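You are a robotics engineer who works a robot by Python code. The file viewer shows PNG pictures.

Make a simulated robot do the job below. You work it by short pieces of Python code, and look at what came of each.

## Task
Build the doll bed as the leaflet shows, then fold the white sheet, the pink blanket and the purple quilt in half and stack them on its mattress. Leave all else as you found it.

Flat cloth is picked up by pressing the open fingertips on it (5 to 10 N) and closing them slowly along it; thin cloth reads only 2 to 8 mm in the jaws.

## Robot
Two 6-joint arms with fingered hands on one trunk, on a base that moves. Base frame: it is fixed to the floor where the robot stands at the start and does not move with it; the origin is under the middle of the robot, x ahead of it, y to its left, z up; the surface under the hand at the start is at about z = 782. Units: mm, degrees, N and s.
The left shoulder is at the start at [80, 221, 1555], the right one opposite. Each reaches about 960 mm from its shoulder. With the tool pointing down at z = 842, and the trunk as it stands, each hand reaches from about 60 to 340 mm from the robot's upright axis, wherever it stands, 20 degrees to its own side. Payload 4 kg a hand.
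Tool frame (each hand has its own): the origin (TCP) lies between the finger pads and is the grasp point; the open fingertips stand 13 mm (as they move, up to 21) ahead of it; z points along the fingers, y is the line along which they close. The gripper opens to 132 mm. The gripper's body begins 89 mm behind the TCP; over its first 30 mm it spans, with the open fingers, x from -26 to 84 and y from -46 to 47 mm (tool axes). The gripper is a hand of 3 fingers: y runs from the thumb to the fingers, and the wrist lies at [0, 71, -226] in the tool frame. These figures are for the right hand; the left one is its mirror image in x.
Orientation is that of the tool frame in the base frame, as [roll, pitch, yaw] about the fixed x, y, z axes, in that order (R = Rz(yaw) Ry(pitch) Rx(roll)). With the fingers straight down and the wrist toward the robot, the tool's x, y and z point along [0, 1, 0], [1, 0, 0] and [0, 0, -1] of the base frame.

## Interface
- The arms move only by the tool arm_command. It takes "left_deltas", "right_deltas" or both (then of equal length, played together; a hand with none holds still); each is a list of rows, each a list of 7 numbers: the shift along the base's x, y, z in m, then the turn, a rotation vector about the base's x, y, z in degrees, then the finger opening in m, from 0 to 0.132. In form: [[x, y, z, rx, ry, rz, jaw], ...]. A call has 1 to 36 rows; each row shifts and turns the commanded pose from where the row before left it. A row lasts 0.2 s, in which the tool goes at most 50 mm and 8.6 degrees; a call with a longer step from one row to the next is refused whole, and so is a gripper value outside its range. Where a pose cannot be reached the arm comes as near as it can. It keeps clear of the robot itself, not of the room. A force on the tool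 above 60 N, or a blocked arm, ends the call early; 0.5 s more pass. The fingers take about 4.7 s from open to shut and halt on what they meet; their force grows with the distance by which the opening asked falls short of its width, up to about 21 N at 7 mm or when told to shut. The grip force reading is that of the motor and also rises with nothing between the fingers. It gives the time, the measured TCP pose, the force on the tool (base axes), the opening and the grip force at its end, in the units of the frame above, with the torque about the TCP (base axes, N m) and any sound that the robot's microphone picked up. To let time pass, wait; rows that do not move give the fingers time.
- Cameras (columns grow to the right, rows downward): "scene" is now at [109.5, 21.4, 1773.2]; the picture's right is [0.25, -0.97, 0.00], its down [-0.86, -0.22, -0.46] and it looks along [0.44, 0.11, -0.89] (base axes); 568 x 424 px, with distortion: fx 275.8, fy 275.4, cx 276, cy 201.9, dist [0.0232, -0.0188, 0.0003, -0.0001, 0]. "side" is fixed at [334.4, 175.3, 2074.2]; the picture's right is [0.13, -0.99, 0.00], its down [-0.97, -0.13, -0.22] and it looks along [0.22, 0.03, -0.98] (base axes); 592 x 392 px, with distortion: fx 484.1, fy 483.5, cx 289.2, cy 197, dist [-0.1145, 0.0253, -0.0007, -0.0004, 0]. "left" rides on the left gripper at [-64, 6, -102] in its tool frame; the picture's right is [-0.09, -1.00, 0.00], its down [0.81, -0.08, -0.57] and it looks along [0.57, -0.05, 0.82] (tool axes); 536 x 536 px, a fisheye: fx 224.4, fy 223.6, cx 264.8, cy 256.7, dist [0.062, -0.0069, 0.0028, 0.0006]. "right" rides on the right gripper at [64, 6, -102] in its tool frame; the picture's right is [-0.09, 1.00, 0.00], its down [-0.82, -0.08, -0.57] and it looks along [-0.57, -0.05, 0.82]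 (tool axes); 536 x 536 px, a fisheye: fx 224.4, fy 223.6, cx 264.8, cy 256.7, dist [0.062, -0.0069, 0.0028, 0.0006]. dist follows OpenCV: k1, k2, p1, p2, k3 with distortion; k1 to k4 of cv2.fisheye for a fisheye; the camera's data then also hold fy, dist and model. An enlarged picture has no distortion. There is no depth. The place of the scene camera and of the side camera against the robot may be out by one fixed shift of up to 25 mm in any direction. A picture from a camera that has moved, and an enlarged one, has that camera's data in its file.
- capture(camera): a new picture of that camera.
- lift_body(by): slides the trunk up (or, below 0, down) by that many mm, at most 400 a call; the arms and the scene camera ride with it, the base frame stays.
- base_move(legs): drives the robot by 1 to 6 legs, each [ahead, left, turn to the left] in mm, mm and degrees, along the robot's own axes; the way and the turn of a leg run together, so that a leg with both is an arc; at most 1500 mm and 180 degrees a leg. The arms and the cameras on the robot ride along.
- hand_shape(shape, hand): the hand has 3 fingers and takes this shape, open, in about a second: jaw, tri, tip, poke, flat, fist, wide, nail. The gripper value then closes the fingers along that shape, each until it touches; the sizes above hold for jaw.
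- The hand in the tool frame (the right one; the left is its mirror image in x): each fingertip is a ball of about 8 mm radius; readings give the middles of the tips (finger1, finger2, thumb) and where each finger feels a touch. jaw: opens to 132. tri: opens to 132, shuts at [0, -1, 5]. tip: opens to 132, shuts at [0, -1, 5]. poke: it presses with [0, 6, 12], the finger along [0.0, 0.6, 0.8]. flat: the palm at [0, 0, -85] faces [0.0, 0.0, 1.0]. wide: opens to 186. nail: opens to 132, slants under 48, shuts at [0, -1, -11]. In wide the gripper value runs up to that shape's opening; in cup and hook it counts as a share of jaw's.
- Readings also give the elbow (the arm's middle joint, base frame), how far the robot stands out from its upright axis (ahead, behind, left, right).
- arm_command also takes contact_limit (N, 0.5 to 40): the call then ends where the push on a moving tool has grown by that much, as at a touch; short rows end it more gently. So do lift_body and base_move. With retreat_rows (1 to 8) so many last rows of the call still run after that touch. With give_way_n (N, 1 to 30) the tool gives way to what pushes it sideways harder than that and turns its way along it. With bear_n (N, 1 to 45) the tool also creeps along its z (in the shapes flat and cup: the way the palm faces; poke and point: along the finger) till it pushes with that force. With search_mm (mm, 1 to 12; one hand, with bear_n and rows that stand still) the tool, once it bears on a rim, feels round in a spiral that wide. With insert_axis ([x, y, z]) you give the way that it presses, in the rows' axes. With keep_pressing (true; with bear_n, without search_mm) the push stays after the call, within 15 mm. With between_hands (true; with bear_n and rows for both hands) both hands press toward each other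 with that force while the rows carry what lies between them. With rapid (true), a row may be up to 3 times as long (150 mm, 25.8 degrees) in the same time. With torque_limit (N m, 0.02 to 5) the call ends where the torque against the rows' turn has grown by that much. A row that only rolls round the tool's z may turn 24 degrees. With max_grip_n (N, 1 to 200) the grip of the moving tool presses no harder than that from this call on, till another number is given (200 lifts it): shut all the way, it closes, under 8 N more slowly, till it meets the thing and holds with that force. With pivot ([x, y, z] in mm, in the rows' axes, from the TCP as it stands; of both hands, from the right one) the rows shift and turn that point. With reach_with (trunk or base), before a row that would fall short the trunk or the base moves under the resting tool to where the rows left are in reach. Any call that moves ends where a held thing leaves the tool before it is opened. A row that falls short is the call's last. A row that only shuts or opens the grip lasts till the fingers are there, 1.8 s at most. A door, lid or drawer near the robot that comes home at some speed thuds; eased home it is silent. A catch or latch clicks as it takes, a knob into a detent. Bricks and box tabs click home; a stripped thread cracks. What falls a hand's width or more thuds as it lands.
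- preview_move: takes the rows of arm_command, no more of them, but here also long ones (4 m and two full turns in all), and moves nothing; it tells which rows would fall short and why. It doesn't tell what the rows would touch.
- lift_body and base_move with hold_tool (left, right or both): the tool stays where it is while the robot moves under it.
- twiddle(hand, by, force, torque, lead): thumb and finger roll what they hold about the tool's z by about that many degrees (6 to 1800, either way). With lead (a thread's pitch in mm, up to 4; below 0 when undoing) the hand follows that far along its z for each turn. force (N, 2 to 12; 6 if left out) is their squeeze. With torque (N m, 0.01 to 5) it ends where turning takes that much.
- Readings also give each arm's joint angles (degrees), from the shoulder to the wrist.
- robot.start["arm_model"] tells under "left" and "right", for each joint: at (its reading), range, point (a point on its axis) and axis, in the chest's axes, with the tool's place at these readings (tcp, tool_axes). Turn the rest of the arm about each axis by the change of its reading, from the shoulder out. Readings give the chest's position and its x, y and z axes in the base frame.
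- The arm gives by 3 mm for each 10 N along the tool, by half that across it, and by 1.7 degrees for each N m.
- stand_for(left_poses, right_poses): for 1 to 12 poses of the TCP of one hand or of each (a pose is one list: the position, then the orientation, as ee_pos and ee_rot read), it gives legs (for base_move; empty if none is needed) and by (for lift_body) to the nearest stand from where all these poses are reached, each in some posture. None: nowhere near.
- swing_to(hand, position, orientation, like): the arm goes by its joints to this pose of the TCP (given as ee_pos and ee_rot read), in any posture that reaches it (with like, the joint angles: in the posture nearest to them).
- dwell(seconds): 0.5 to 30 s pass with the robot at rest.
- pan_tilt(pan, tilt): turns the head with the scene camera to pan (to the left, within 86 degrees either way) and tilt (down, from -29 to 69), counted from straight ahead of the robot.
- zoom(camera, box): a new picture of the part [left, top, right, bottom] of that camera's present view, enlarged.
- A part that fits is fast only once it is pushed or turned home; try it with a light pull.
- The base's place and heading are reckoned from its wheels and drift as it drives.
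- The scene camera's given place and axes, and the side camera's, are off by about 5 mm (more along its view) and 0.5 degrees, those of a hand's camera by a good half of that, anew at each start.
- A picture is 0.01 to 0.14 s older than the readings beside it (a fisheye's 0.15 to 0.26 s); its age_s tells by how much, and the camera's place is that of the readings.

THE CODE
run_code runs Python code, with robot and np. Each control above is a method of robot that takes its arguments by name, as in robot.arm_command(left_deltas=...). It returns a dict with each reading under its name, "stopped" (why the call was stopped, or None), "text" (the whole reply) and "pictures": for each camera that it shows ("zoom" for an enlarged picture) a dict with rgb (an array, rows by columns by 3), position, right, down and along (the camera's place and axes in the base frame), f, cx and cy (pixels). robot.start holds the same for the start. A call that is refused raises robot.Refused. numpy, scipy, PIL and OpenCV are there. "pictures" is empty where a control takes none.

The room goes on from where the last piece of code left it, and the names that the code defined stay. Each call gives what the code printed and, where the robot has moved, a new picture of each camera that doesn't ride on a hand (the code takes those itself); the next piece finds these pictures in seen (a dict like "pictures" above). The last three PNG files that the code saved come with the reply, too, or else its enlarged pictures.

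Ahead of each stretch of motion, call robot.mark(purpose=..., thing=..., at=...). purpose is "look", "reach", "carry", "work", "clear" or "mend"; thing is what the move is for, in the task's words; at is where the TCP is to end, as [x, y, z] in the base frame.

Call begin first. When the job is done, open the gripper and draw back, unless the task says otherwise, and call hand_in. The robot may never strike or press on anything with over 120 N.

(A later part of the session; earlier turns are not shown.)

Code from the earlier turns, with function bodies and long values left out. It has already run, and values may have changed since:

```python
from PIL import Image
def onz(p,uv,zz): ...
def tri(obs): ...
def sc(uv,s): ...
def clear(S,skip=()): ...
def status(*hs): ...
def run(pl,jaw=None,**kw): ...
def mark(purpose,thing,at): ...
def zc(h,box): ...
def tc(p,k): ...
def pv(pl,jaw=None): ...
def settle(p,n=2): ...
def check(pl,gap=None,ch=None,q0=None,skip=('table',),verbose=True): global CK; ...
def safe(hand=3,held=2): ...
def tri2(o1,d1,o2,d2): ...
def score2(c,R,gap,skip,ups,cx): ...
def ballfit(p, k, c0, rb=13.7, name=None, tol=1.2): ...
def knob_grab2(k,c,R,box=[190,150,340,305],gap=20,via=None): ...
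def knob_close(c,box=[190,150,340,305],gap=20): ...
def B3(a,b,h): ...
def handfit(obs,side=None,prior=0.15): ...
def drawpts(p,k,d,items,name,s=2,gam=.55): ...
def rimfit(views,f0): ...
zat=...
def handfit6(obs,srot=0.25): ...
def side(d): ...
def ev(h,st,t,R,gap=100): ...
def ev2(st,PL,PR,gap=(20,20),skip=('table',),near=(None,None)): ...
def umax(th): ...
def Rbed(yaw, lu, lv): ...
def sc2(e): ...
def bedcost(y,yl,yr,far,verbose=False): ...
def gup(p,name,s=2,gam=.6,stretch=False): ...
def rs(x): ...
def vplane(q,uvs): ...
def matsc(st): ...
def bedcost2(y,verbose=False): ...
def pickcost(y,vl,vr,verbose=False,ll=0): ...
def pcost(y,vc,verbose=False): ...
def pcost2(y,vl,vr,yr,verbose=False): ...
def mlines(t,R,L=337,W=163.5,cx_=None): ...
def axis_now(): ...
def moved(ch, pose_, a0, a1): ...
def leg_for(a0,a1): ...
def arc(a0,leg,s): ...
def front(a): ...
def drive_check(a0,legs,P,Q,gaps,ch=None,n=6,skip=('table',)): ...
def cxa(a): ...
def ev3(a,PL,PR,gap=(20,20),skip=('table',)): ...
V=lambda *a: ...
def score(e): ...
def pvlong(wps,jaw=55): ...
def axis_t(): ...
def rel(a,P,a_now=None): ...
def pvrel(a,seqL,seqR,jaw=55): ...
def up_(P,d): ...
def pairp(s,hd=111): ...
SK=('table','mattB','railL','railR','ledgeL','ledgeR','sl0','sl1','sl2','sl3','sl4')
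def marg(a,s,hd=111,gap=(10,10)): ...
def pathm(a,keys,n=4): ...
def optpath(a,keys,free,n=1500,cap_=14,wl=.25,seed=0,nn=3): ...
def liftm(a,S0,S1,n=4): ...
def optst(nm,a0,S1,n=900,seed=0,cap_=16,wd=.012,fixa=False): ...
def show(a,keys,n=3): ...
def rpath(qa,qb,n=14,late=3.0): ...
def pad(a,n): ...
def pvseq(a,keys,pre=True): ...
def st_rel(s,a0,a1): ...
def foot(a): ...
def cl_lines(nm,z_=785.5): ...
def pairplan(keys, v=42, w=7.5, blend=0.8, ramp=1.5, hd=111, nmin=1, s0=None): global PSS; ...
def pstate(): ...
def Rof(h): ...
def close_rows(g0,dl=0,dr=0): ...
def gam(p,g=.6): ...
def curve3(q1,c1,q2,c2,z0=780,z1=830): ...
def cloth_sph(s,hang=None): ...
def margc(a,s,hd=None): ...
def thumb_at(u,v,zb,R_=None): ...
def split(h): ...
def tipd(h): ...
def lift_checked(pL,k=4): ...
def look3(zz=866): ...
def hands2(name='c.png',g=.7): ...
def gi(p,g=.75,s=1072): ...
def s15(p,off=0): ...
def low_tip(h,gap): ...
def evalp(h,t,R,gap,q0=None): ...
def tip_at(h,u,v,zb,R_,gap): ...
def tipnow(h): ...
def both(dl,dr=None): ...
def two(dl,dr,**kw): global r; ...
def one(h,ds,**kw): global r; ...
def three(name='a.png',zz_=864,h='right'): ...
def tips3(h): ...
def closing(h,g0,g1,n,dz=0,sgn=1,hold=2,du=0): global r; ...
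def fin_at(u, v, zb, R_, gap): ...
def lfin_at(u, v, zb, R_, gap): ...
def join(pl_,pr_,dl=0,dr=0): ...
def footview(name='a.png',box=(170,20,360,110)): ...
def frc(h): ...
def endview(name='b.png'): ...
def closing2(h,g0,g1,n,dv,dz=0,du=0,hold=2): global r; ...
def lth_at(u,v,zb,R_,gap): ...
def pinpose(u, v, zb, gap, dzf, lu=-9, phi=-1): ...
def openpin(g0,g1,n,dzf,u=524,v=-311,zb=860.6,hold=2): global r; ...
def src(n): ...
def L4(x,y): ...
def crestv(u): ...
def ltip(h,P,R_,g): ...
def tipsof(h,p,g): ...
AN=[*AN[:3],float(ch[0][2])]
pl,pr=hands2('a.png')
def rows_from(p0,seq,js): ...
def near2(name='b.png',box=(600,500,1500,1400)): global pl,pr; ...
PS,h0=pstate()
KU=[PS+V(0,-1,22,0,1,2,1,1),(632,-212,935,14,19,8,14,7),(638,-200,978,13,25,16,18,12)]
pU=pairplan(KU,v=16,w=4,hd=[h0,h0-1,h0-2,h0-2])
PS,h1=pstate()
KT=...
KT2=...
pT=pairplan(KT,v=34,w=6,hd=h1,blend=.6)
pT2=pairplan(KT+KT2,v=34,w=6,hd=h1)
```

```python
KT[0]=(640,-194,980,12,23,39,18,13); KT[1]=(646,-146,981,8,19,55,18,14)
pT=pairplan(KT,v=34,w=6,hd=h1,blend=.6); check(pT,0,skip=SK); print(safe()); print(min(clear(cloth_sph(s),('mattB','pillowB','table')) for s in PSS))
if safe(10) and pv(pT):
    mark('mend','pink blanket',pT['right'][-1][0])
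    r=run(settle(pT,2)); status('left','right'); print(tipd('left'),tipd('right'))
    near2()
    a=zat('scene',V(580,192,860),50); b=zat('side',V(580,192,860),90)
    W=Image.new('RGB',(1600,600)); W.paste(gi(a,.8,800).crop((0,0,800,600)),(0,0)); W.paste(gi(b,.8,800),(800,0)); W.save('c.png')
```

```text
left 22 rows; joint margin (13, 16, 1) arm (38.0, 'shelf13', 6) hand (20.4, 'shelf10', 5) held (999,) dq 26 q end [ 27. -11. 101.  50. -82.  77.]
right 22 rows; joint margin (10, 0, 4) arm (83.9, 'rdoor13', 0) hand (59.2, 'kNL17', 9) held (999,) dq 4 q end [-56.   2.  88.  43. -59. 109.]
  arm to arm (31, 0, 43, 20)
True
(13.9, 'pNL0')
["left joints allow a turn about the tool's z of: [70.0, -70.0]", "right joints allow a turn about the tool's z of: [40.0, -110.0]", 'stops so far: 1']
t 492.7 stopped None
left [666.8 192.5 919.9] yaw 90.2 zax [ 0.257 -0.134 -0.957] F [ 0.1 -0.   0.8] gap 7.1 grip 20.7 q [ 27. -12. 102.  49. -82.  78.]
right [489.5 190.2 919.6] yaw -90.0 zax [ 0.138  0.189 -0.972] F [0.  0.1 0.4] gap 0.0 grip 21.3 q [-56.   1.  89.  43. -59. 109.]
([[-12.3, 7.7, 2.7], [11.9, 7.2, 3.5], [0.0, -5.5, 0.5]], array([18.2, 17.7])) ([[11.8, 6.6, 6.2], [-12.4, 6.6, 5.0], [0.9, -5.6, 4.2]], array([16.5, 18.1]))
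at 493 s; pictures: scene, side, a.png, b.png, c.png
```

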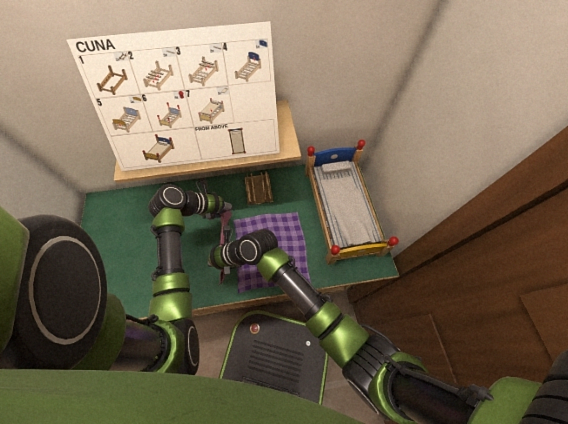

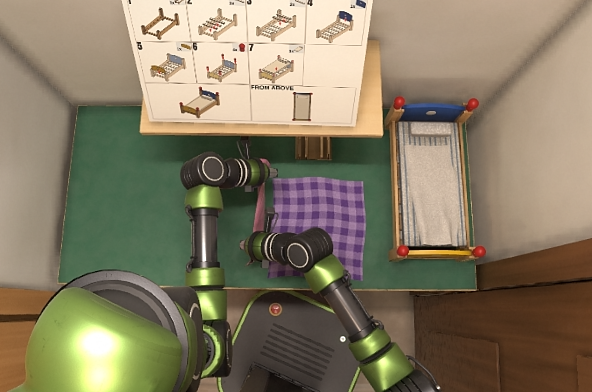

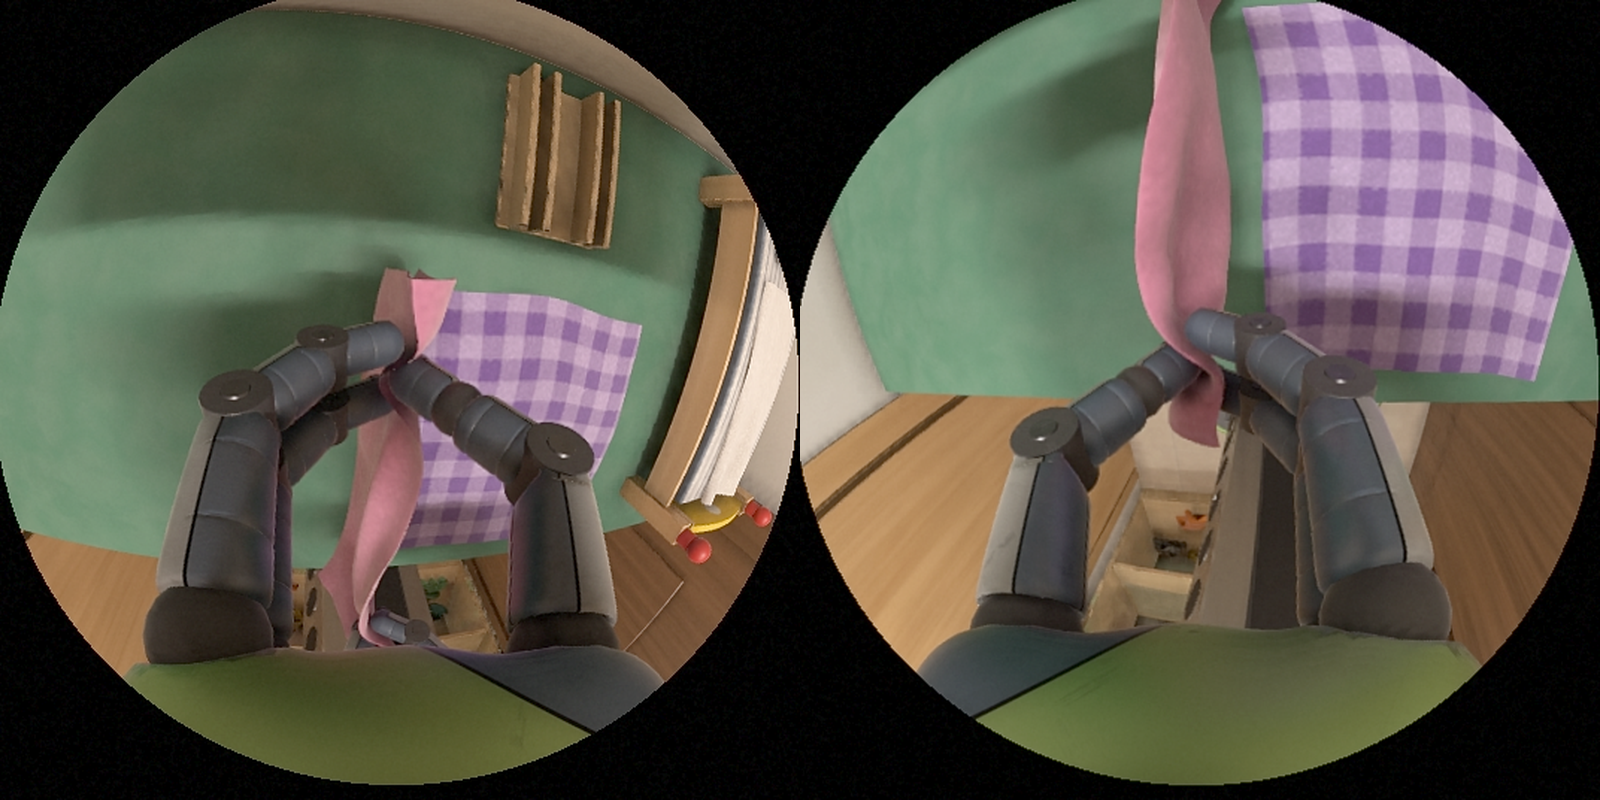

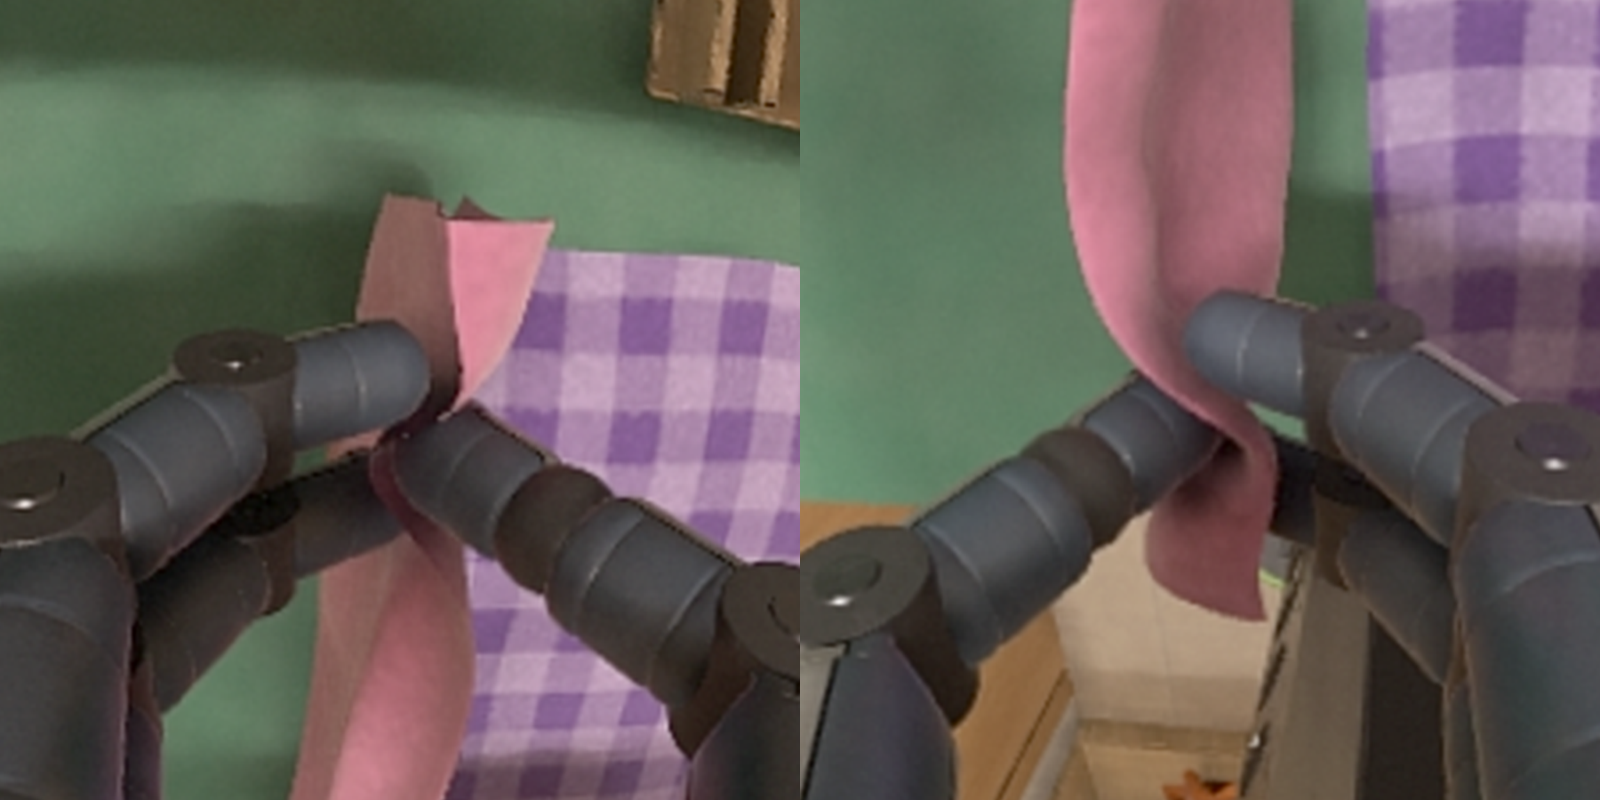

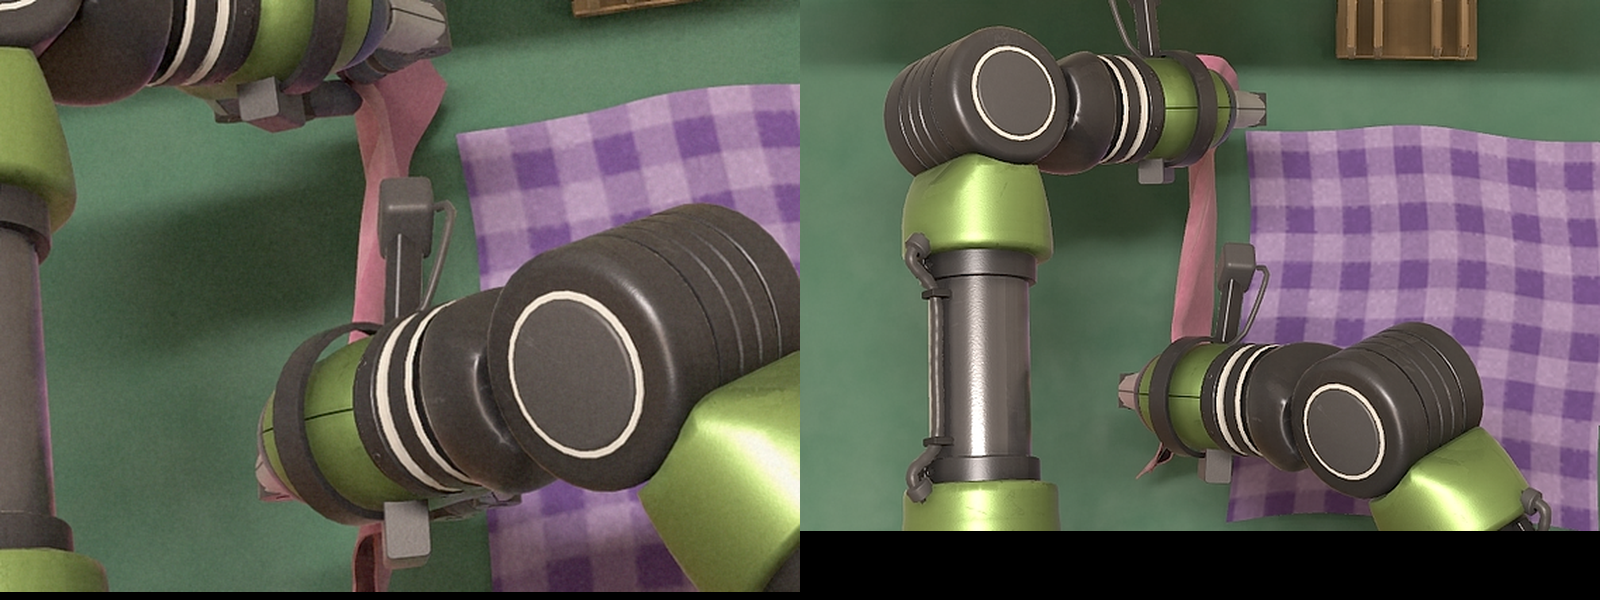

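```python
a=zat('side',V(455,200,830),45); b=zat('scene',V(455,200,830),40); c=zc('left',[190,330,310,450])
W=Image.new('RGB',(1800,600)); W.paste(gi(a,.8,800).crop((100,0,700,600)),(0,0)); W.paste(gi(b,.8,800).crop((100,0,700,600)),(600,0)); W.paste(gi(c,.8,600),(1200,0)); W.save('a.png'); HZ=(a,b,c)
T6=three('b.png',861)
a=zat('side',V(530,-260,865),45); b=zat('scene',V(530,-260,865),42)
W=Image.new('RGB',(1800,680)); W.paste(gi(a,.9,900),(0,0)); W.paste(gi(b,.9,900),(900,0)); W.save('c.png'); SZ=(a,b)
```

```text
at 493 s; pictures: a.png, b.png, c.png
```

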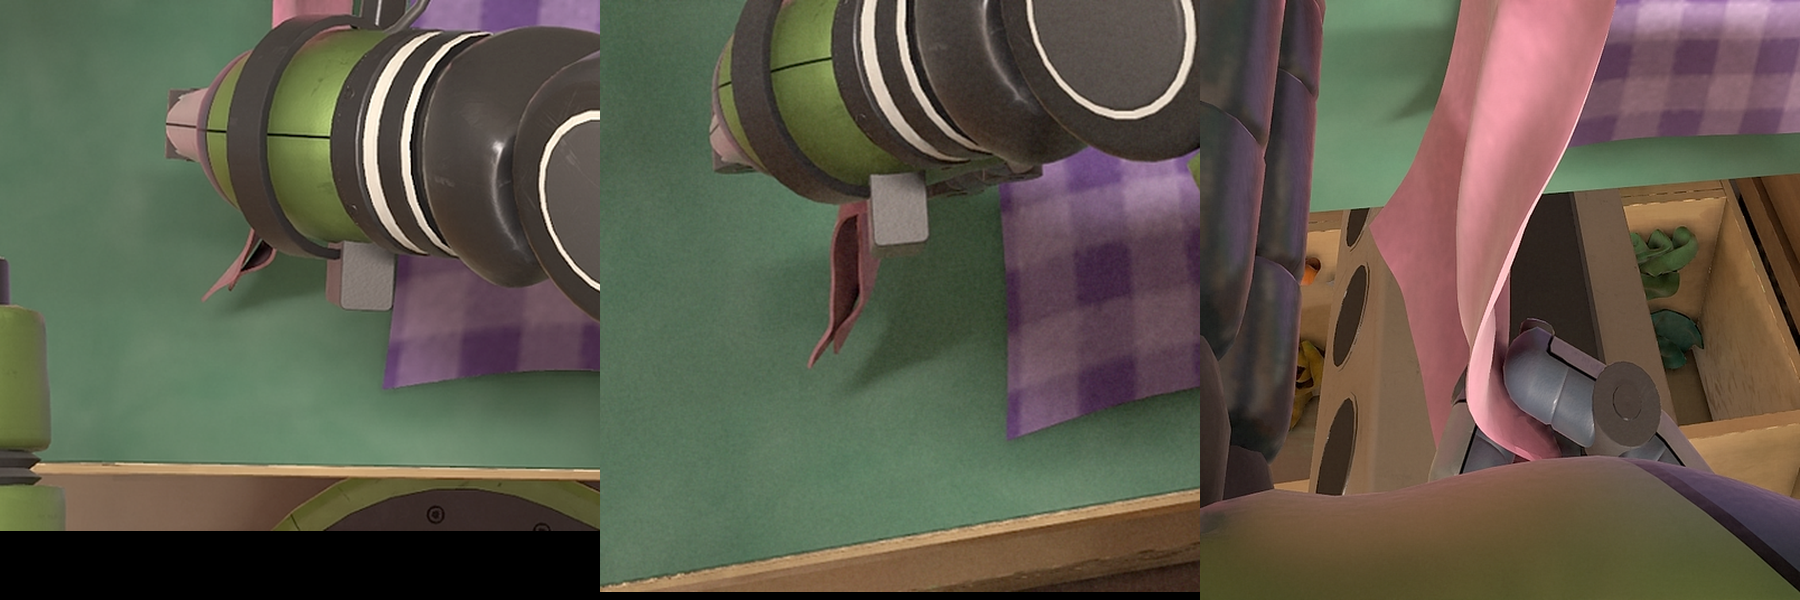

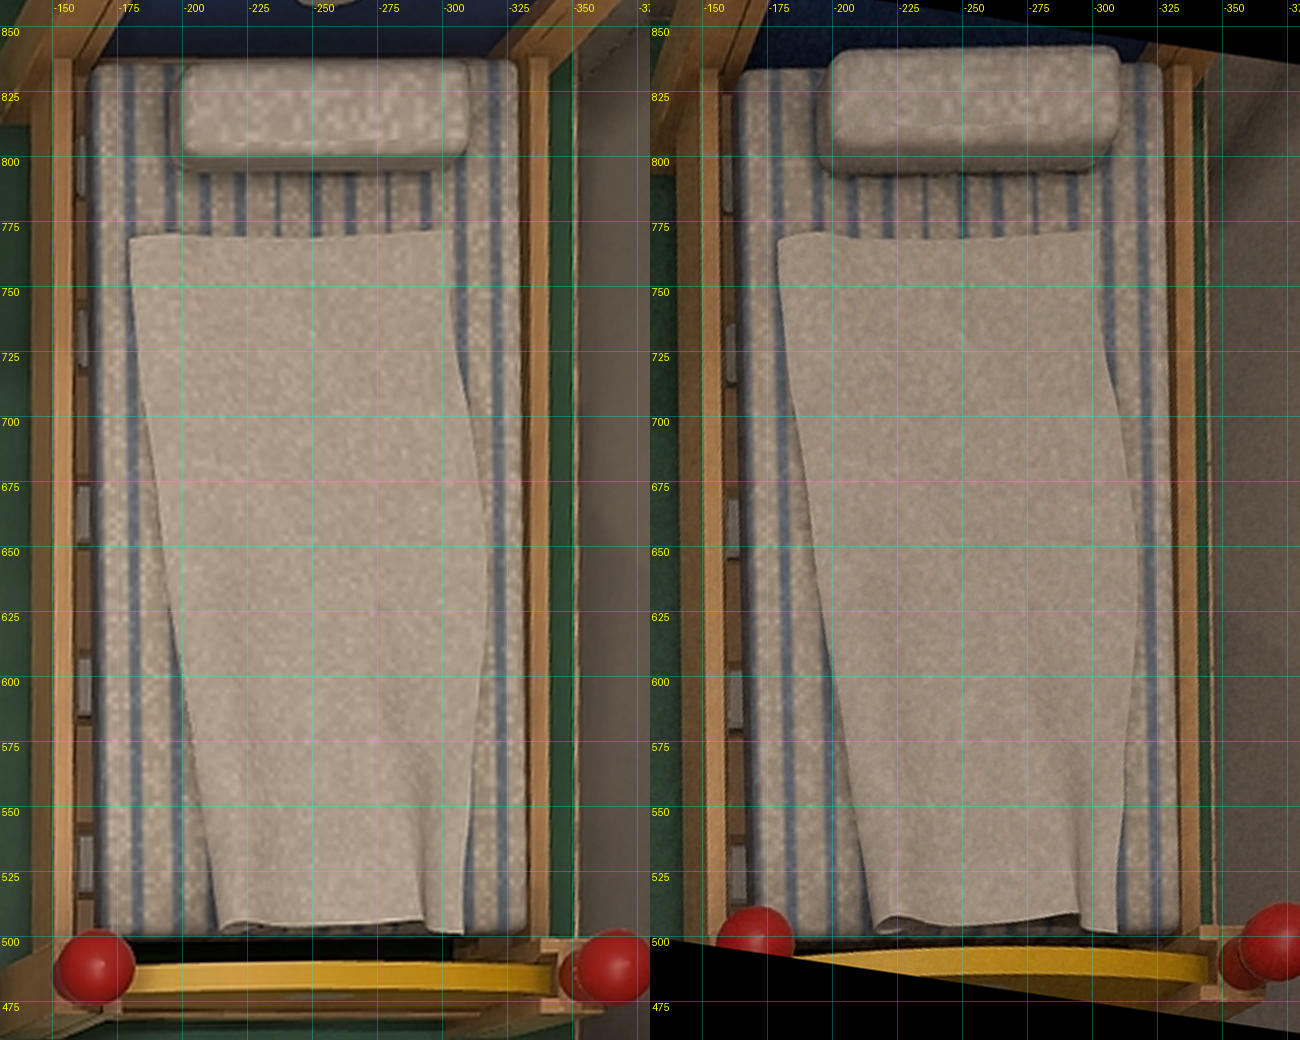

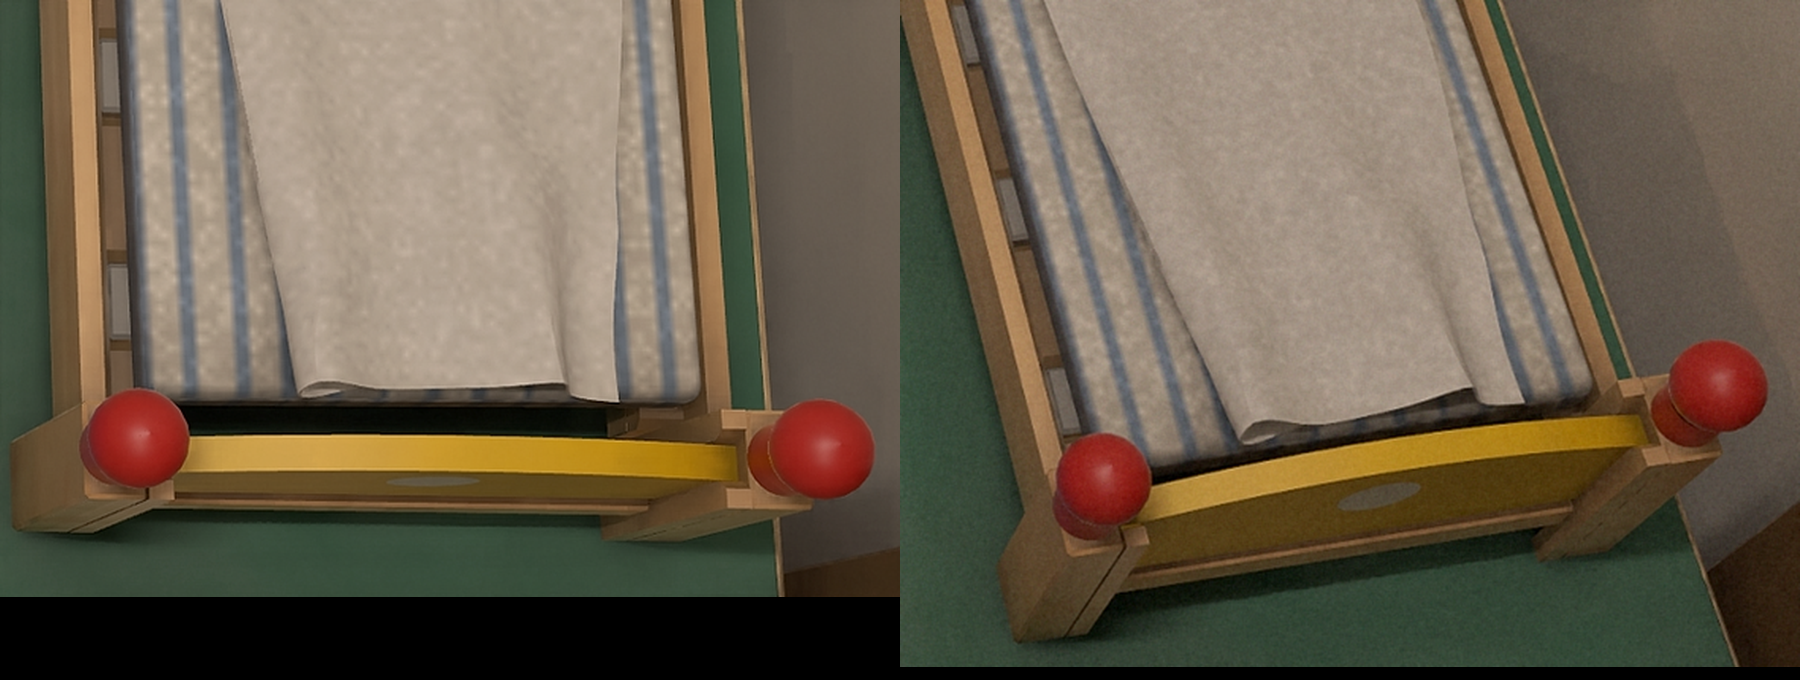

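```python
a,b,c=HZ; qa,qb,qc=tc(a,'S'),tc(b,'C'),tc(c,'L'); sa=800/a['rgb'].shape[1]; sb=800/b['rgb'].shape[1]; s_c=600/c['rgb'].shape[1]
print('left layer near corner',tri([(qa,sc((303,300),sa)),(qb,sc((309,367),sb)),(qc,sc((170,228),s_c))]))
print('right layer near corner',tri([(qa,sc((331,290),sa)),(qb,sc((336,354),sb))]))
W=Image.new('RGB',(1800,900)); W.paste(Image.fromarray(a['rgb']).resize((800,int(a['rgb'].shape[0]*sa)),Image.LANCZOS).crop((270,200,420,350)).resize((900,900),Image.LANCZOS),(0,0)); W.paste(Image.fromarray(b['rgb']).resize((800,int(b['rgb'].shape[0]*sb)),Image.LANCZOS).crop((250,190,440,380)).resize((900,900),Image.LANCZOS),(900,0)); W.save('a.png')
print(tips3('left'),tips3('right'))
```

```text
left layer near corner (array([441.52108533, 232.57200188, 831.69702028]), [2.4, 2.0, 1.1])
right layer near corner (array([448.97778911, 227.82091334, 802.80916649]), [0.7, 0.7])
[[679.4, 200.3, 911.4], [656.2, 198.7, 904.5], [667.0, 187.0, 912.2]] [[502.0, 184.6, 905.9], [477.9, 185.0, 903.8], [491.0, 196.5, 908.7]]
at 493 s; pictures: a.png
```

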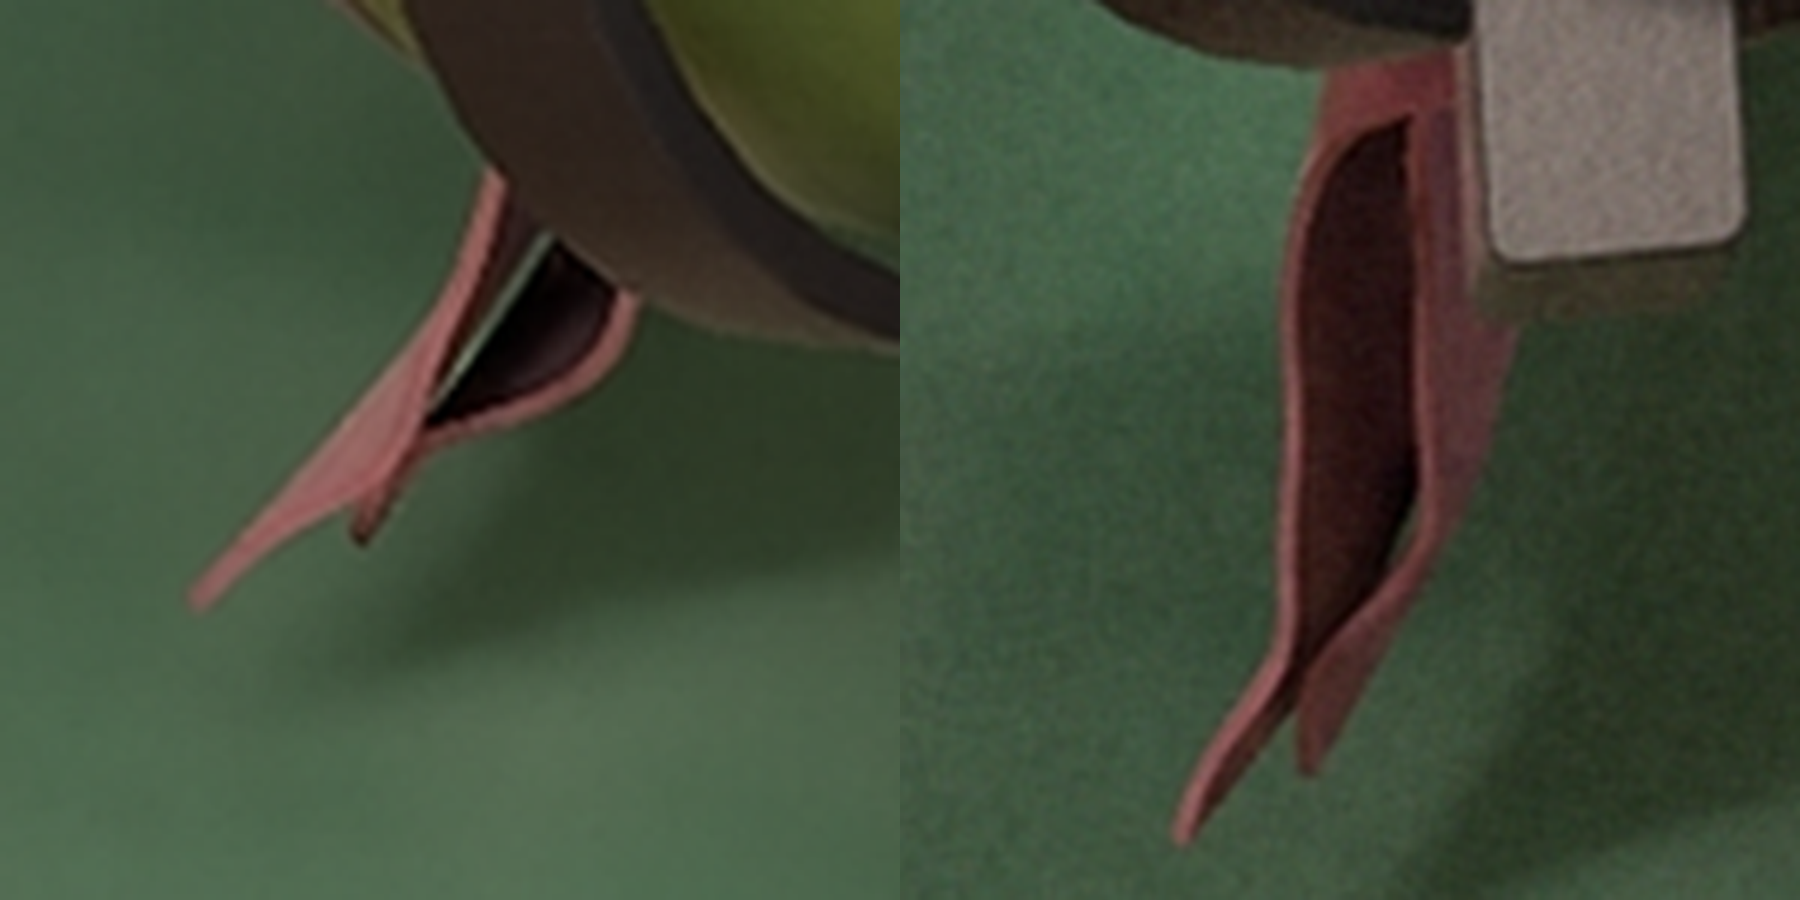

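```python
PS,h1=pstate(); HDm=h1
KA=[(580,202,888,0,13,14,8,-4),(580,226,868,0,12,20,8,2),(580,258,846,0,12,24,8,5)]
KB=[(580,286,820,0,11,18,8,-2),(580,305,802,0,10,11,8,-8),(580,312,796,0,10,8,8,-11)]
show(AN,[PS]+KA+KB,1)
pA=pairplan(KA,v=16,w=4,hd=h1); check(pA,0,skip=SK); print(safe())
if safe(10) and pv(pA):
    mark('mend','pink blanket',pA['right'][-1][0])
    r=run(settle(pA,1)); status('left','right'); print(tipd('left'),tipd('right'))
    near2()
    a=zat('scene',V(570,230,810),55); b=zat('side',V(570,230,810),90)
    W=Image.new('RGB',(1800,680)); W.paste(gi(a,.8,900),(0,0)); W.paste(gi(b,.8,900),(900,0)); W.save('c.png')
```

```text
[580. 202. 888.   0.  13.  14.   8.  -4.] 14 L 17 1 34 shelf13 48 shelf8 R 31 1 186 shelf13 171 shelf6 aa 41 cl 94.2 rack30
[580. 226. 868.   0.  12.  20.   8.   2.] 12 L 21 1 42 shelf13 67 shelf8 R 37 1 185 shelf13 183 shelf6 aa 36 cl 99 
[580. 258. 846.   0.  12.  24.   8.   5.] 5 L 19 4 63 shelf13 92 shelf8 R 38 0 188 shelf13 198 shelf6 aa 14 cl 99 
[580. 286. 820.   0.  11.  18.   8.  -2.] 8 L 22 4 69 shelf13 101 shelf8 R 38 0 197 rdoor0 213 shelf8 aa 24 cl 99 
[580. 305. 802.   0.  10.  11.   8.  -8.] 12 L 26 4 70 shelf13 104 shelf8 R 37 2 183 table13 224 shelf8 aa 36 cl 99 
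[580. 312. 796.   0.  10.   8.   8. -11.] 15 L 27 1 70 shelf13 106 shelf8 R 32 2 171 table13 229 shelf8 aa 45 cl 99 
left 8 rows; joint margin (15, 0, 1) arm (34.2, 'shelf13', 2) hand (41.7, 'shelf8', 0) held (999,) dq 4 q end [ 47.  -1.  73.  62. -95.  57.]
right 8 rows; joint margin (28, 0, 1) arm (185.3, 'shelf13', 3) hand (160.7, 'shelf6', 0) held (999,) dq 5 q end [-69.  17.  61.  25. -50. 122.]
  arm to arm (16, 7, 7, 12)
True
["left joints allow a turn about the tool's z of: [120.0, -90.0]", "right joints allow a turn about the tool's z of: [30.0, -80.0]", 'stops so far: 1']
t 495.1 stopped None
left [667.1 261.2 852.6] yaw 89.9 zax [ 0.208 -0.399 -0.893] F [ 0.1 -0.  -0.2] gap 7.1 grip 21.0 q [ 47.  -1.  75.  62. -95.  57.]
right [489.9 258.8 853.7] yaw -90.3 zax [ 0.139 -0.091 -0.986] F [ 0.5 -0.1  1. ] gap 0.0 grip 20.7 q [-70.  17.  62.  24. -50. 123.]
([[-12.3, 7.7, 2.7], [11.9, 7.2, 3.5], [0.0, -5.5, 0.5]], array([18.2, 17.7])) ([[11.8, 6.6, 6.2], [-12.4, 6.6, 5.0], [0.9, -5.6, 4.2]], array([16.5, 18.1]))
at 495 s; pictures: scene, side, a.png, b.png, c.png
```

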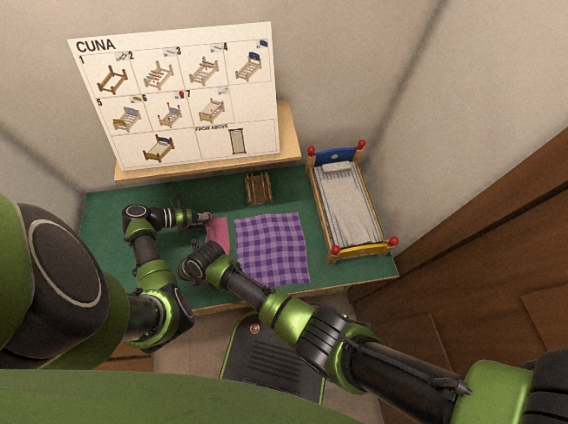

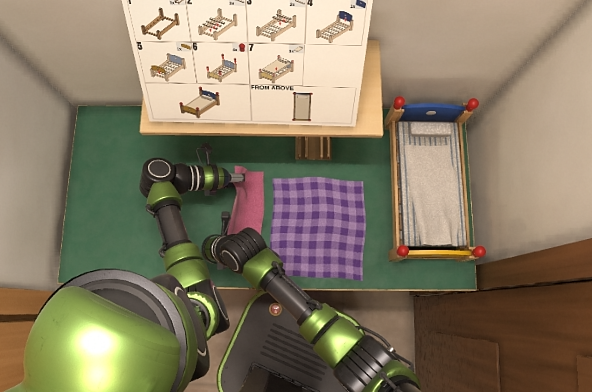

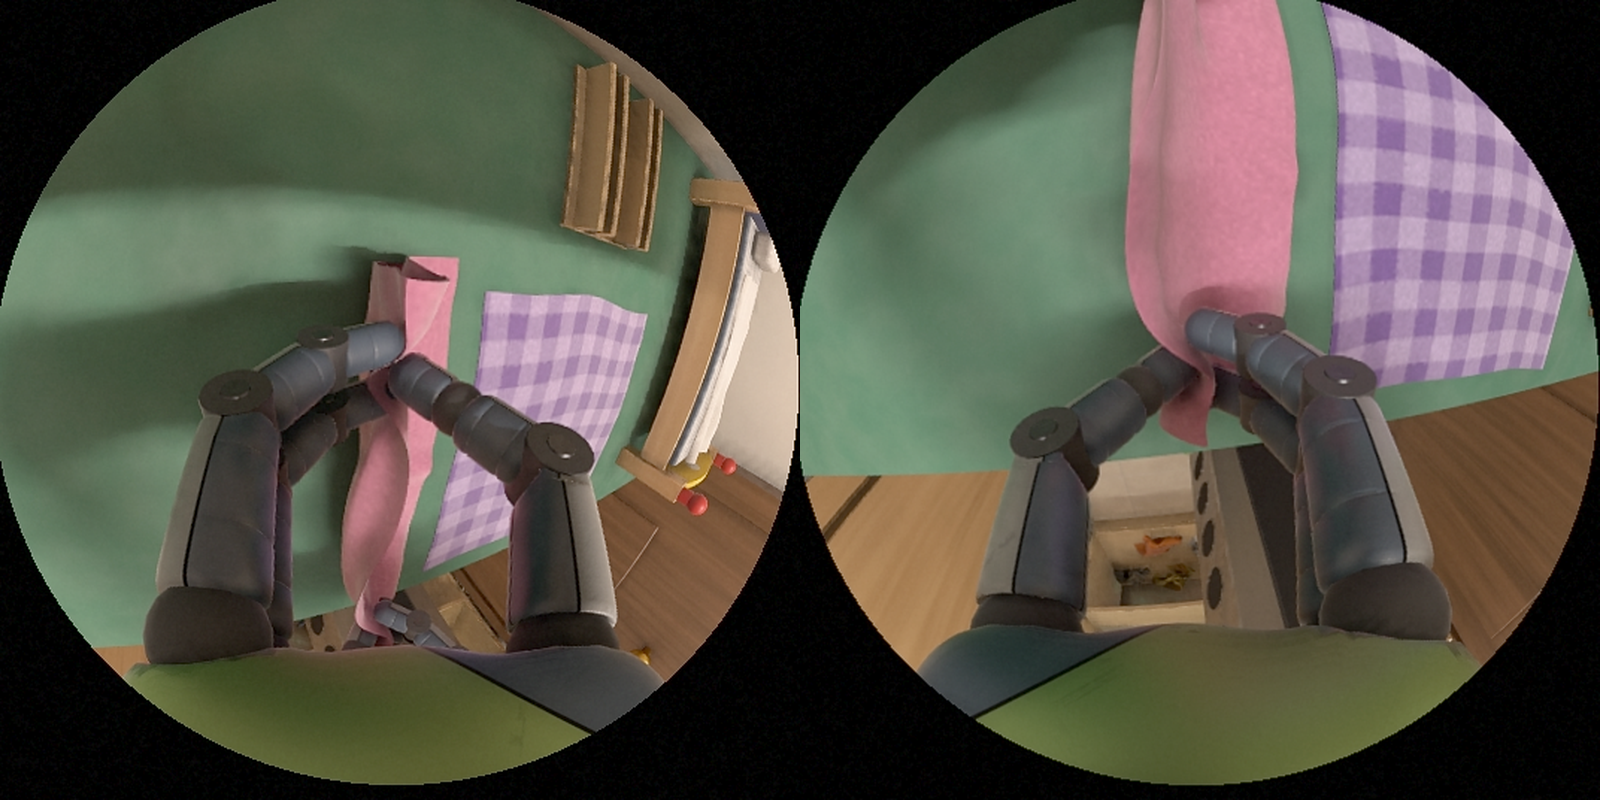

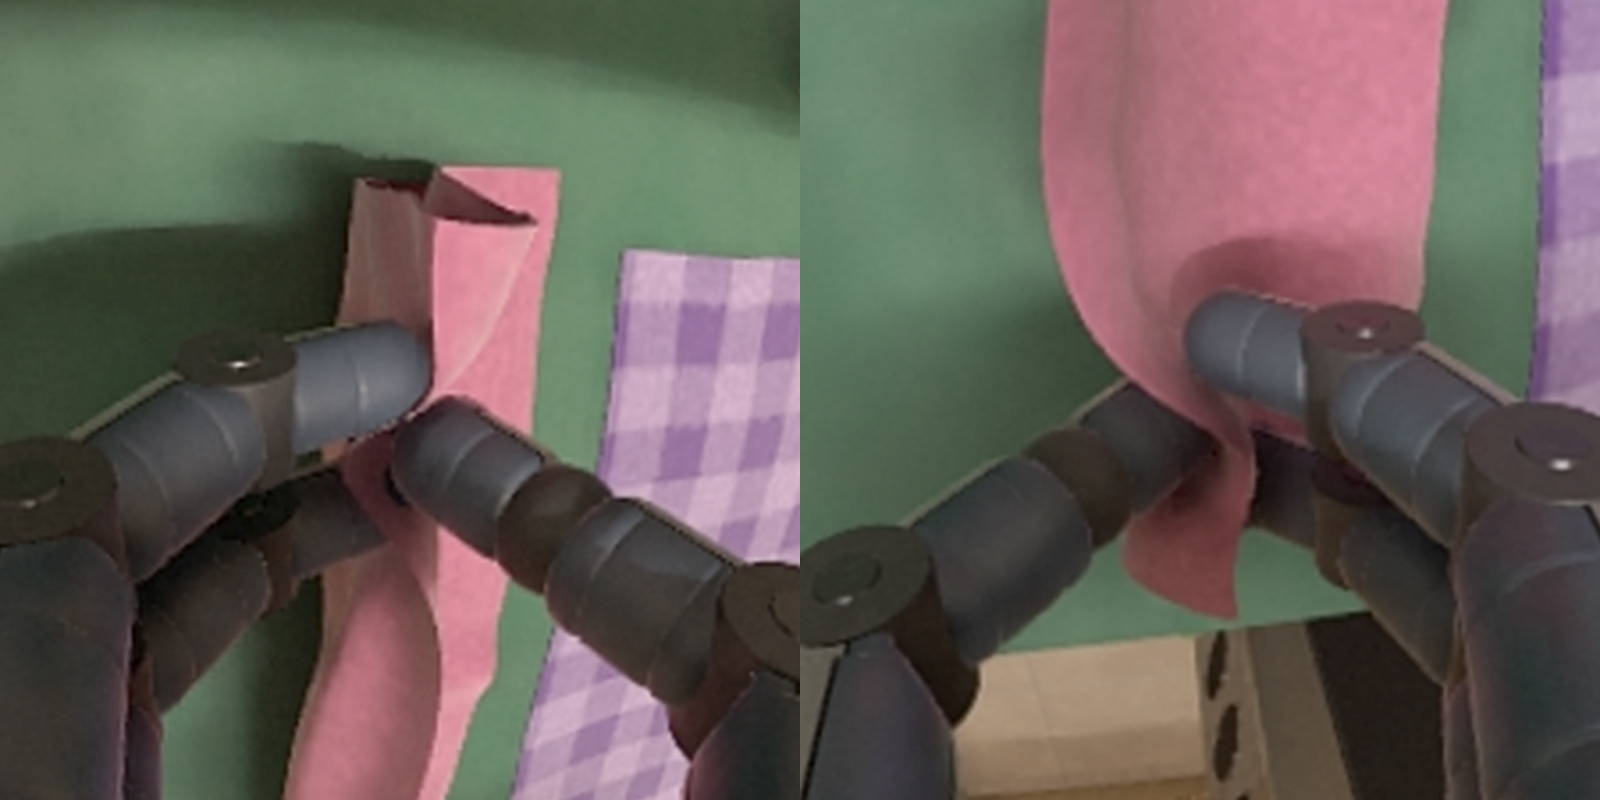

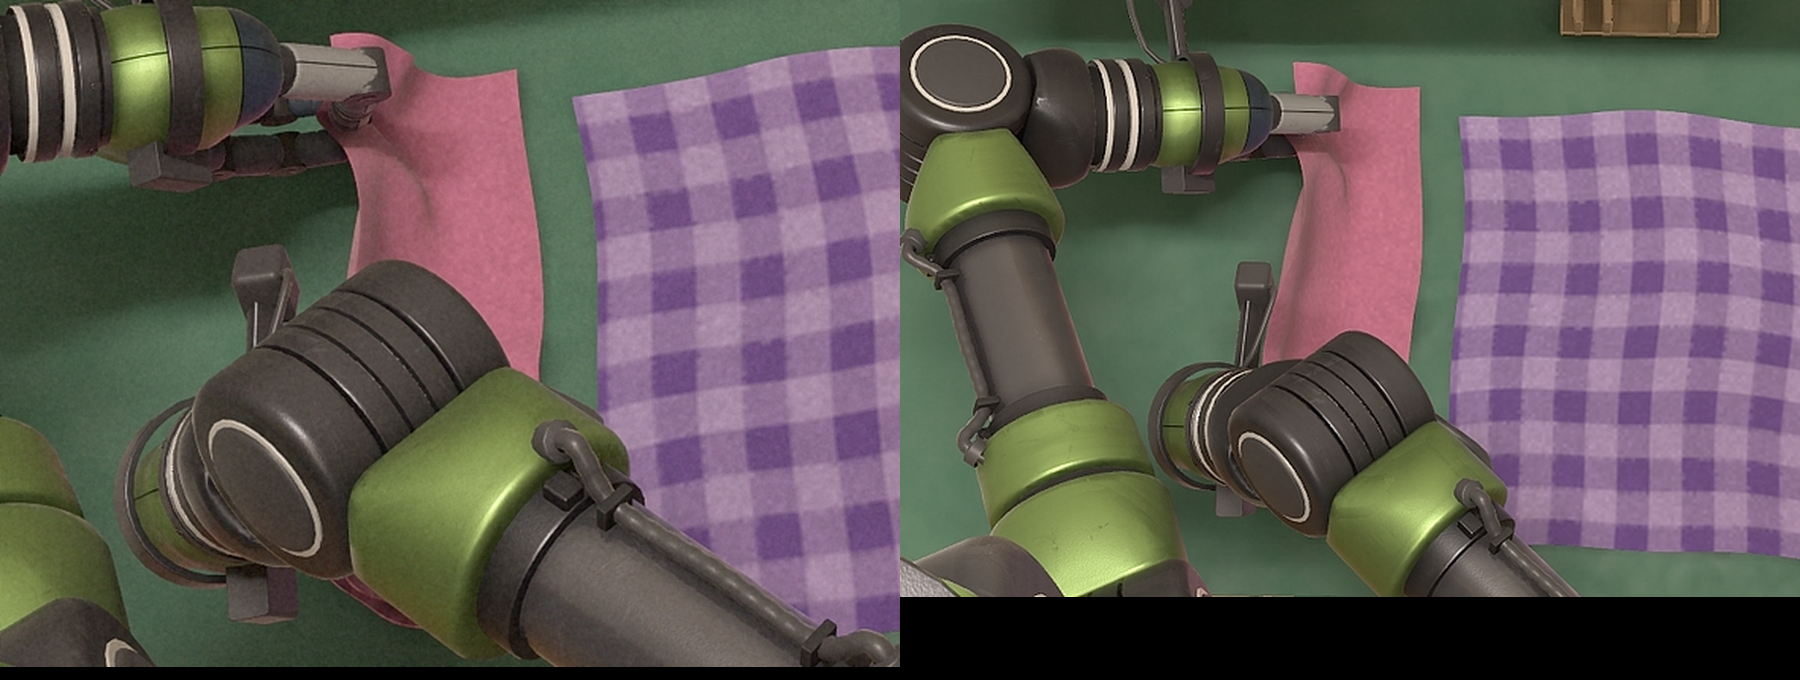

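```python
a=zat('side',V(445,235,800),30); b=zat('scene',V(445,235,800),26); c=zc('left',[200,330,310,440])
W=Image.new('RGB',(1800,600)); W.paste(gi(a,.7,800).crop((100,0,700,600)),(0,0)); W.paste(gi(b,.7,800).crop((100,0,700,600)),(600,0)); W.paste(gi(c,.8,600),(1200,0)); W.save('a.png')
qR=tc(pr,'R'); print([onz(qR,sc(p_,800/536),786).round(0)[:2].tolist() for p_ in [(478,0),(495,100),(497,180),(490,250),(486,310)]])
```

```text
[[664.0, 193.0], [603.0, 191.0], [560.0, 193.0], [522.0, 199.0], [488.0, 202.0]]
at 495 s; pictures: a.png
```

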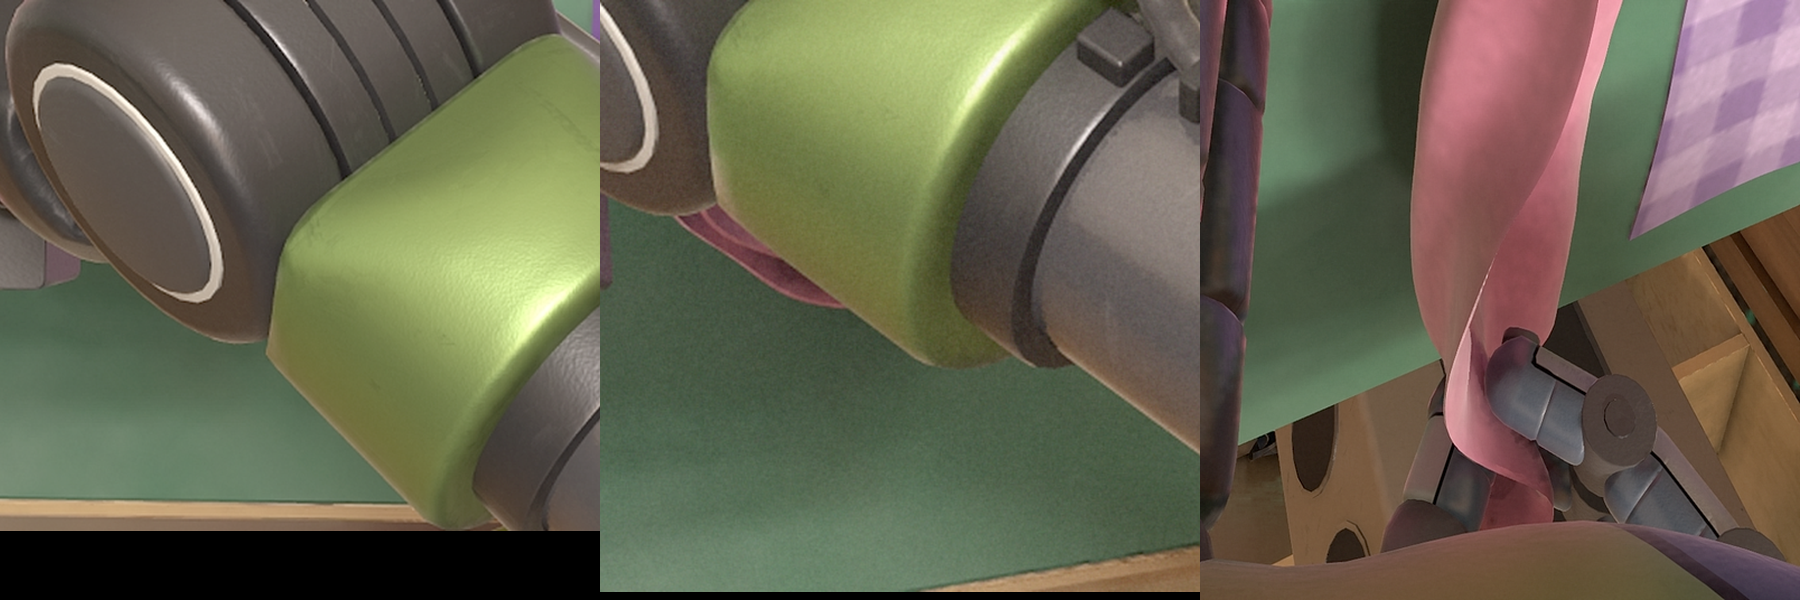

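```python
PS,h1=pstate(); HDm=h1
KB=[(580,284,826,0,11,18,8,-3),(580,305,804,0,10,11,8,-9),(580,312,796,0,10,8,8,-11)]
pB=pairplan(KB,v=14,w=4,hd=h1); check(pB,0,skip=SK); print(safe())
if safe(10) and pv(pB):
    mark('mend','pink blanket',pB['right'][-1][0])
    r=run(settle(pB,2)); status('left','right'); print(tips3('left'),tips3('right')); frc('left'); frc('right')
    near2()
    a=zat('scene',V(570,250,800),55); b=zat('side',V(570,250,800),90)
    W=Image.new('RGB',(1800,680)); W.paste(gi(a,.8,900),(0,0)); W.paste(gi(b,.8,900),(900,0)); W.save('c.png')
```

```text
left 7 rows; joint margin (20, 0, 4) arm (63.9, 'shelf13', 0) hand (92.5, 'shelf8', 0) held (999,) dq 3 q end [ 46.   1.  69.  47. -87.  54.]
right 7 rows; joint margin (34, 6, 2) arm (170.9, 'table13', 6) hand (200.0, 'shelf6', 0) held (999,) dq 9 q end [-68.  24.  36.  64. -31.  86.]
  arm to arm (17, 0, 7, 12)
True
["left joints allow a turn about the tool's z of: [240.0, -90.0]", "right joints allow a turn about the tool's z of: [20.0, -30.0]", 'stops so far: 1']
t 497.2 stopped None
left [667.6 312.9 804. ] yaw 89.9 zax [ 0.175 -0.139 -0.975] F [ 0.5 -0.1  0.1] gap 7.1 grip 20.9 q [ 46.   1.  70.  47. -87.  54.]
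right [490.3 310.6 803.7] yaw -89.7 zax [ 0.137  0.191 -0.972] F [-0.3 -0.4  1.4] gap 0.0 grip 20.9 q [-68.  23.  38.  63. -32.  86.]
[[680.6, 319.3, 794.6], [656.5, 319.3, 789.5], [667.7, 307.4, 796.3]] [[502.8, 305.1, 790.0], [478.7, 305.4, 787.9], [491.7, 316.9, 792.8]]
['left_mean force: [0.25, -0.03, 0.08]', 'left_ft_torque: [-0.03, 0.06, 0.01]']
['right_mean force: [-0.35, -0.31, 1.34]', 'right_ft_torque: [-0.03, -0.01, 0.01]']
at 497 s; pictures: scene, side, a.png, b.png, c.png
```

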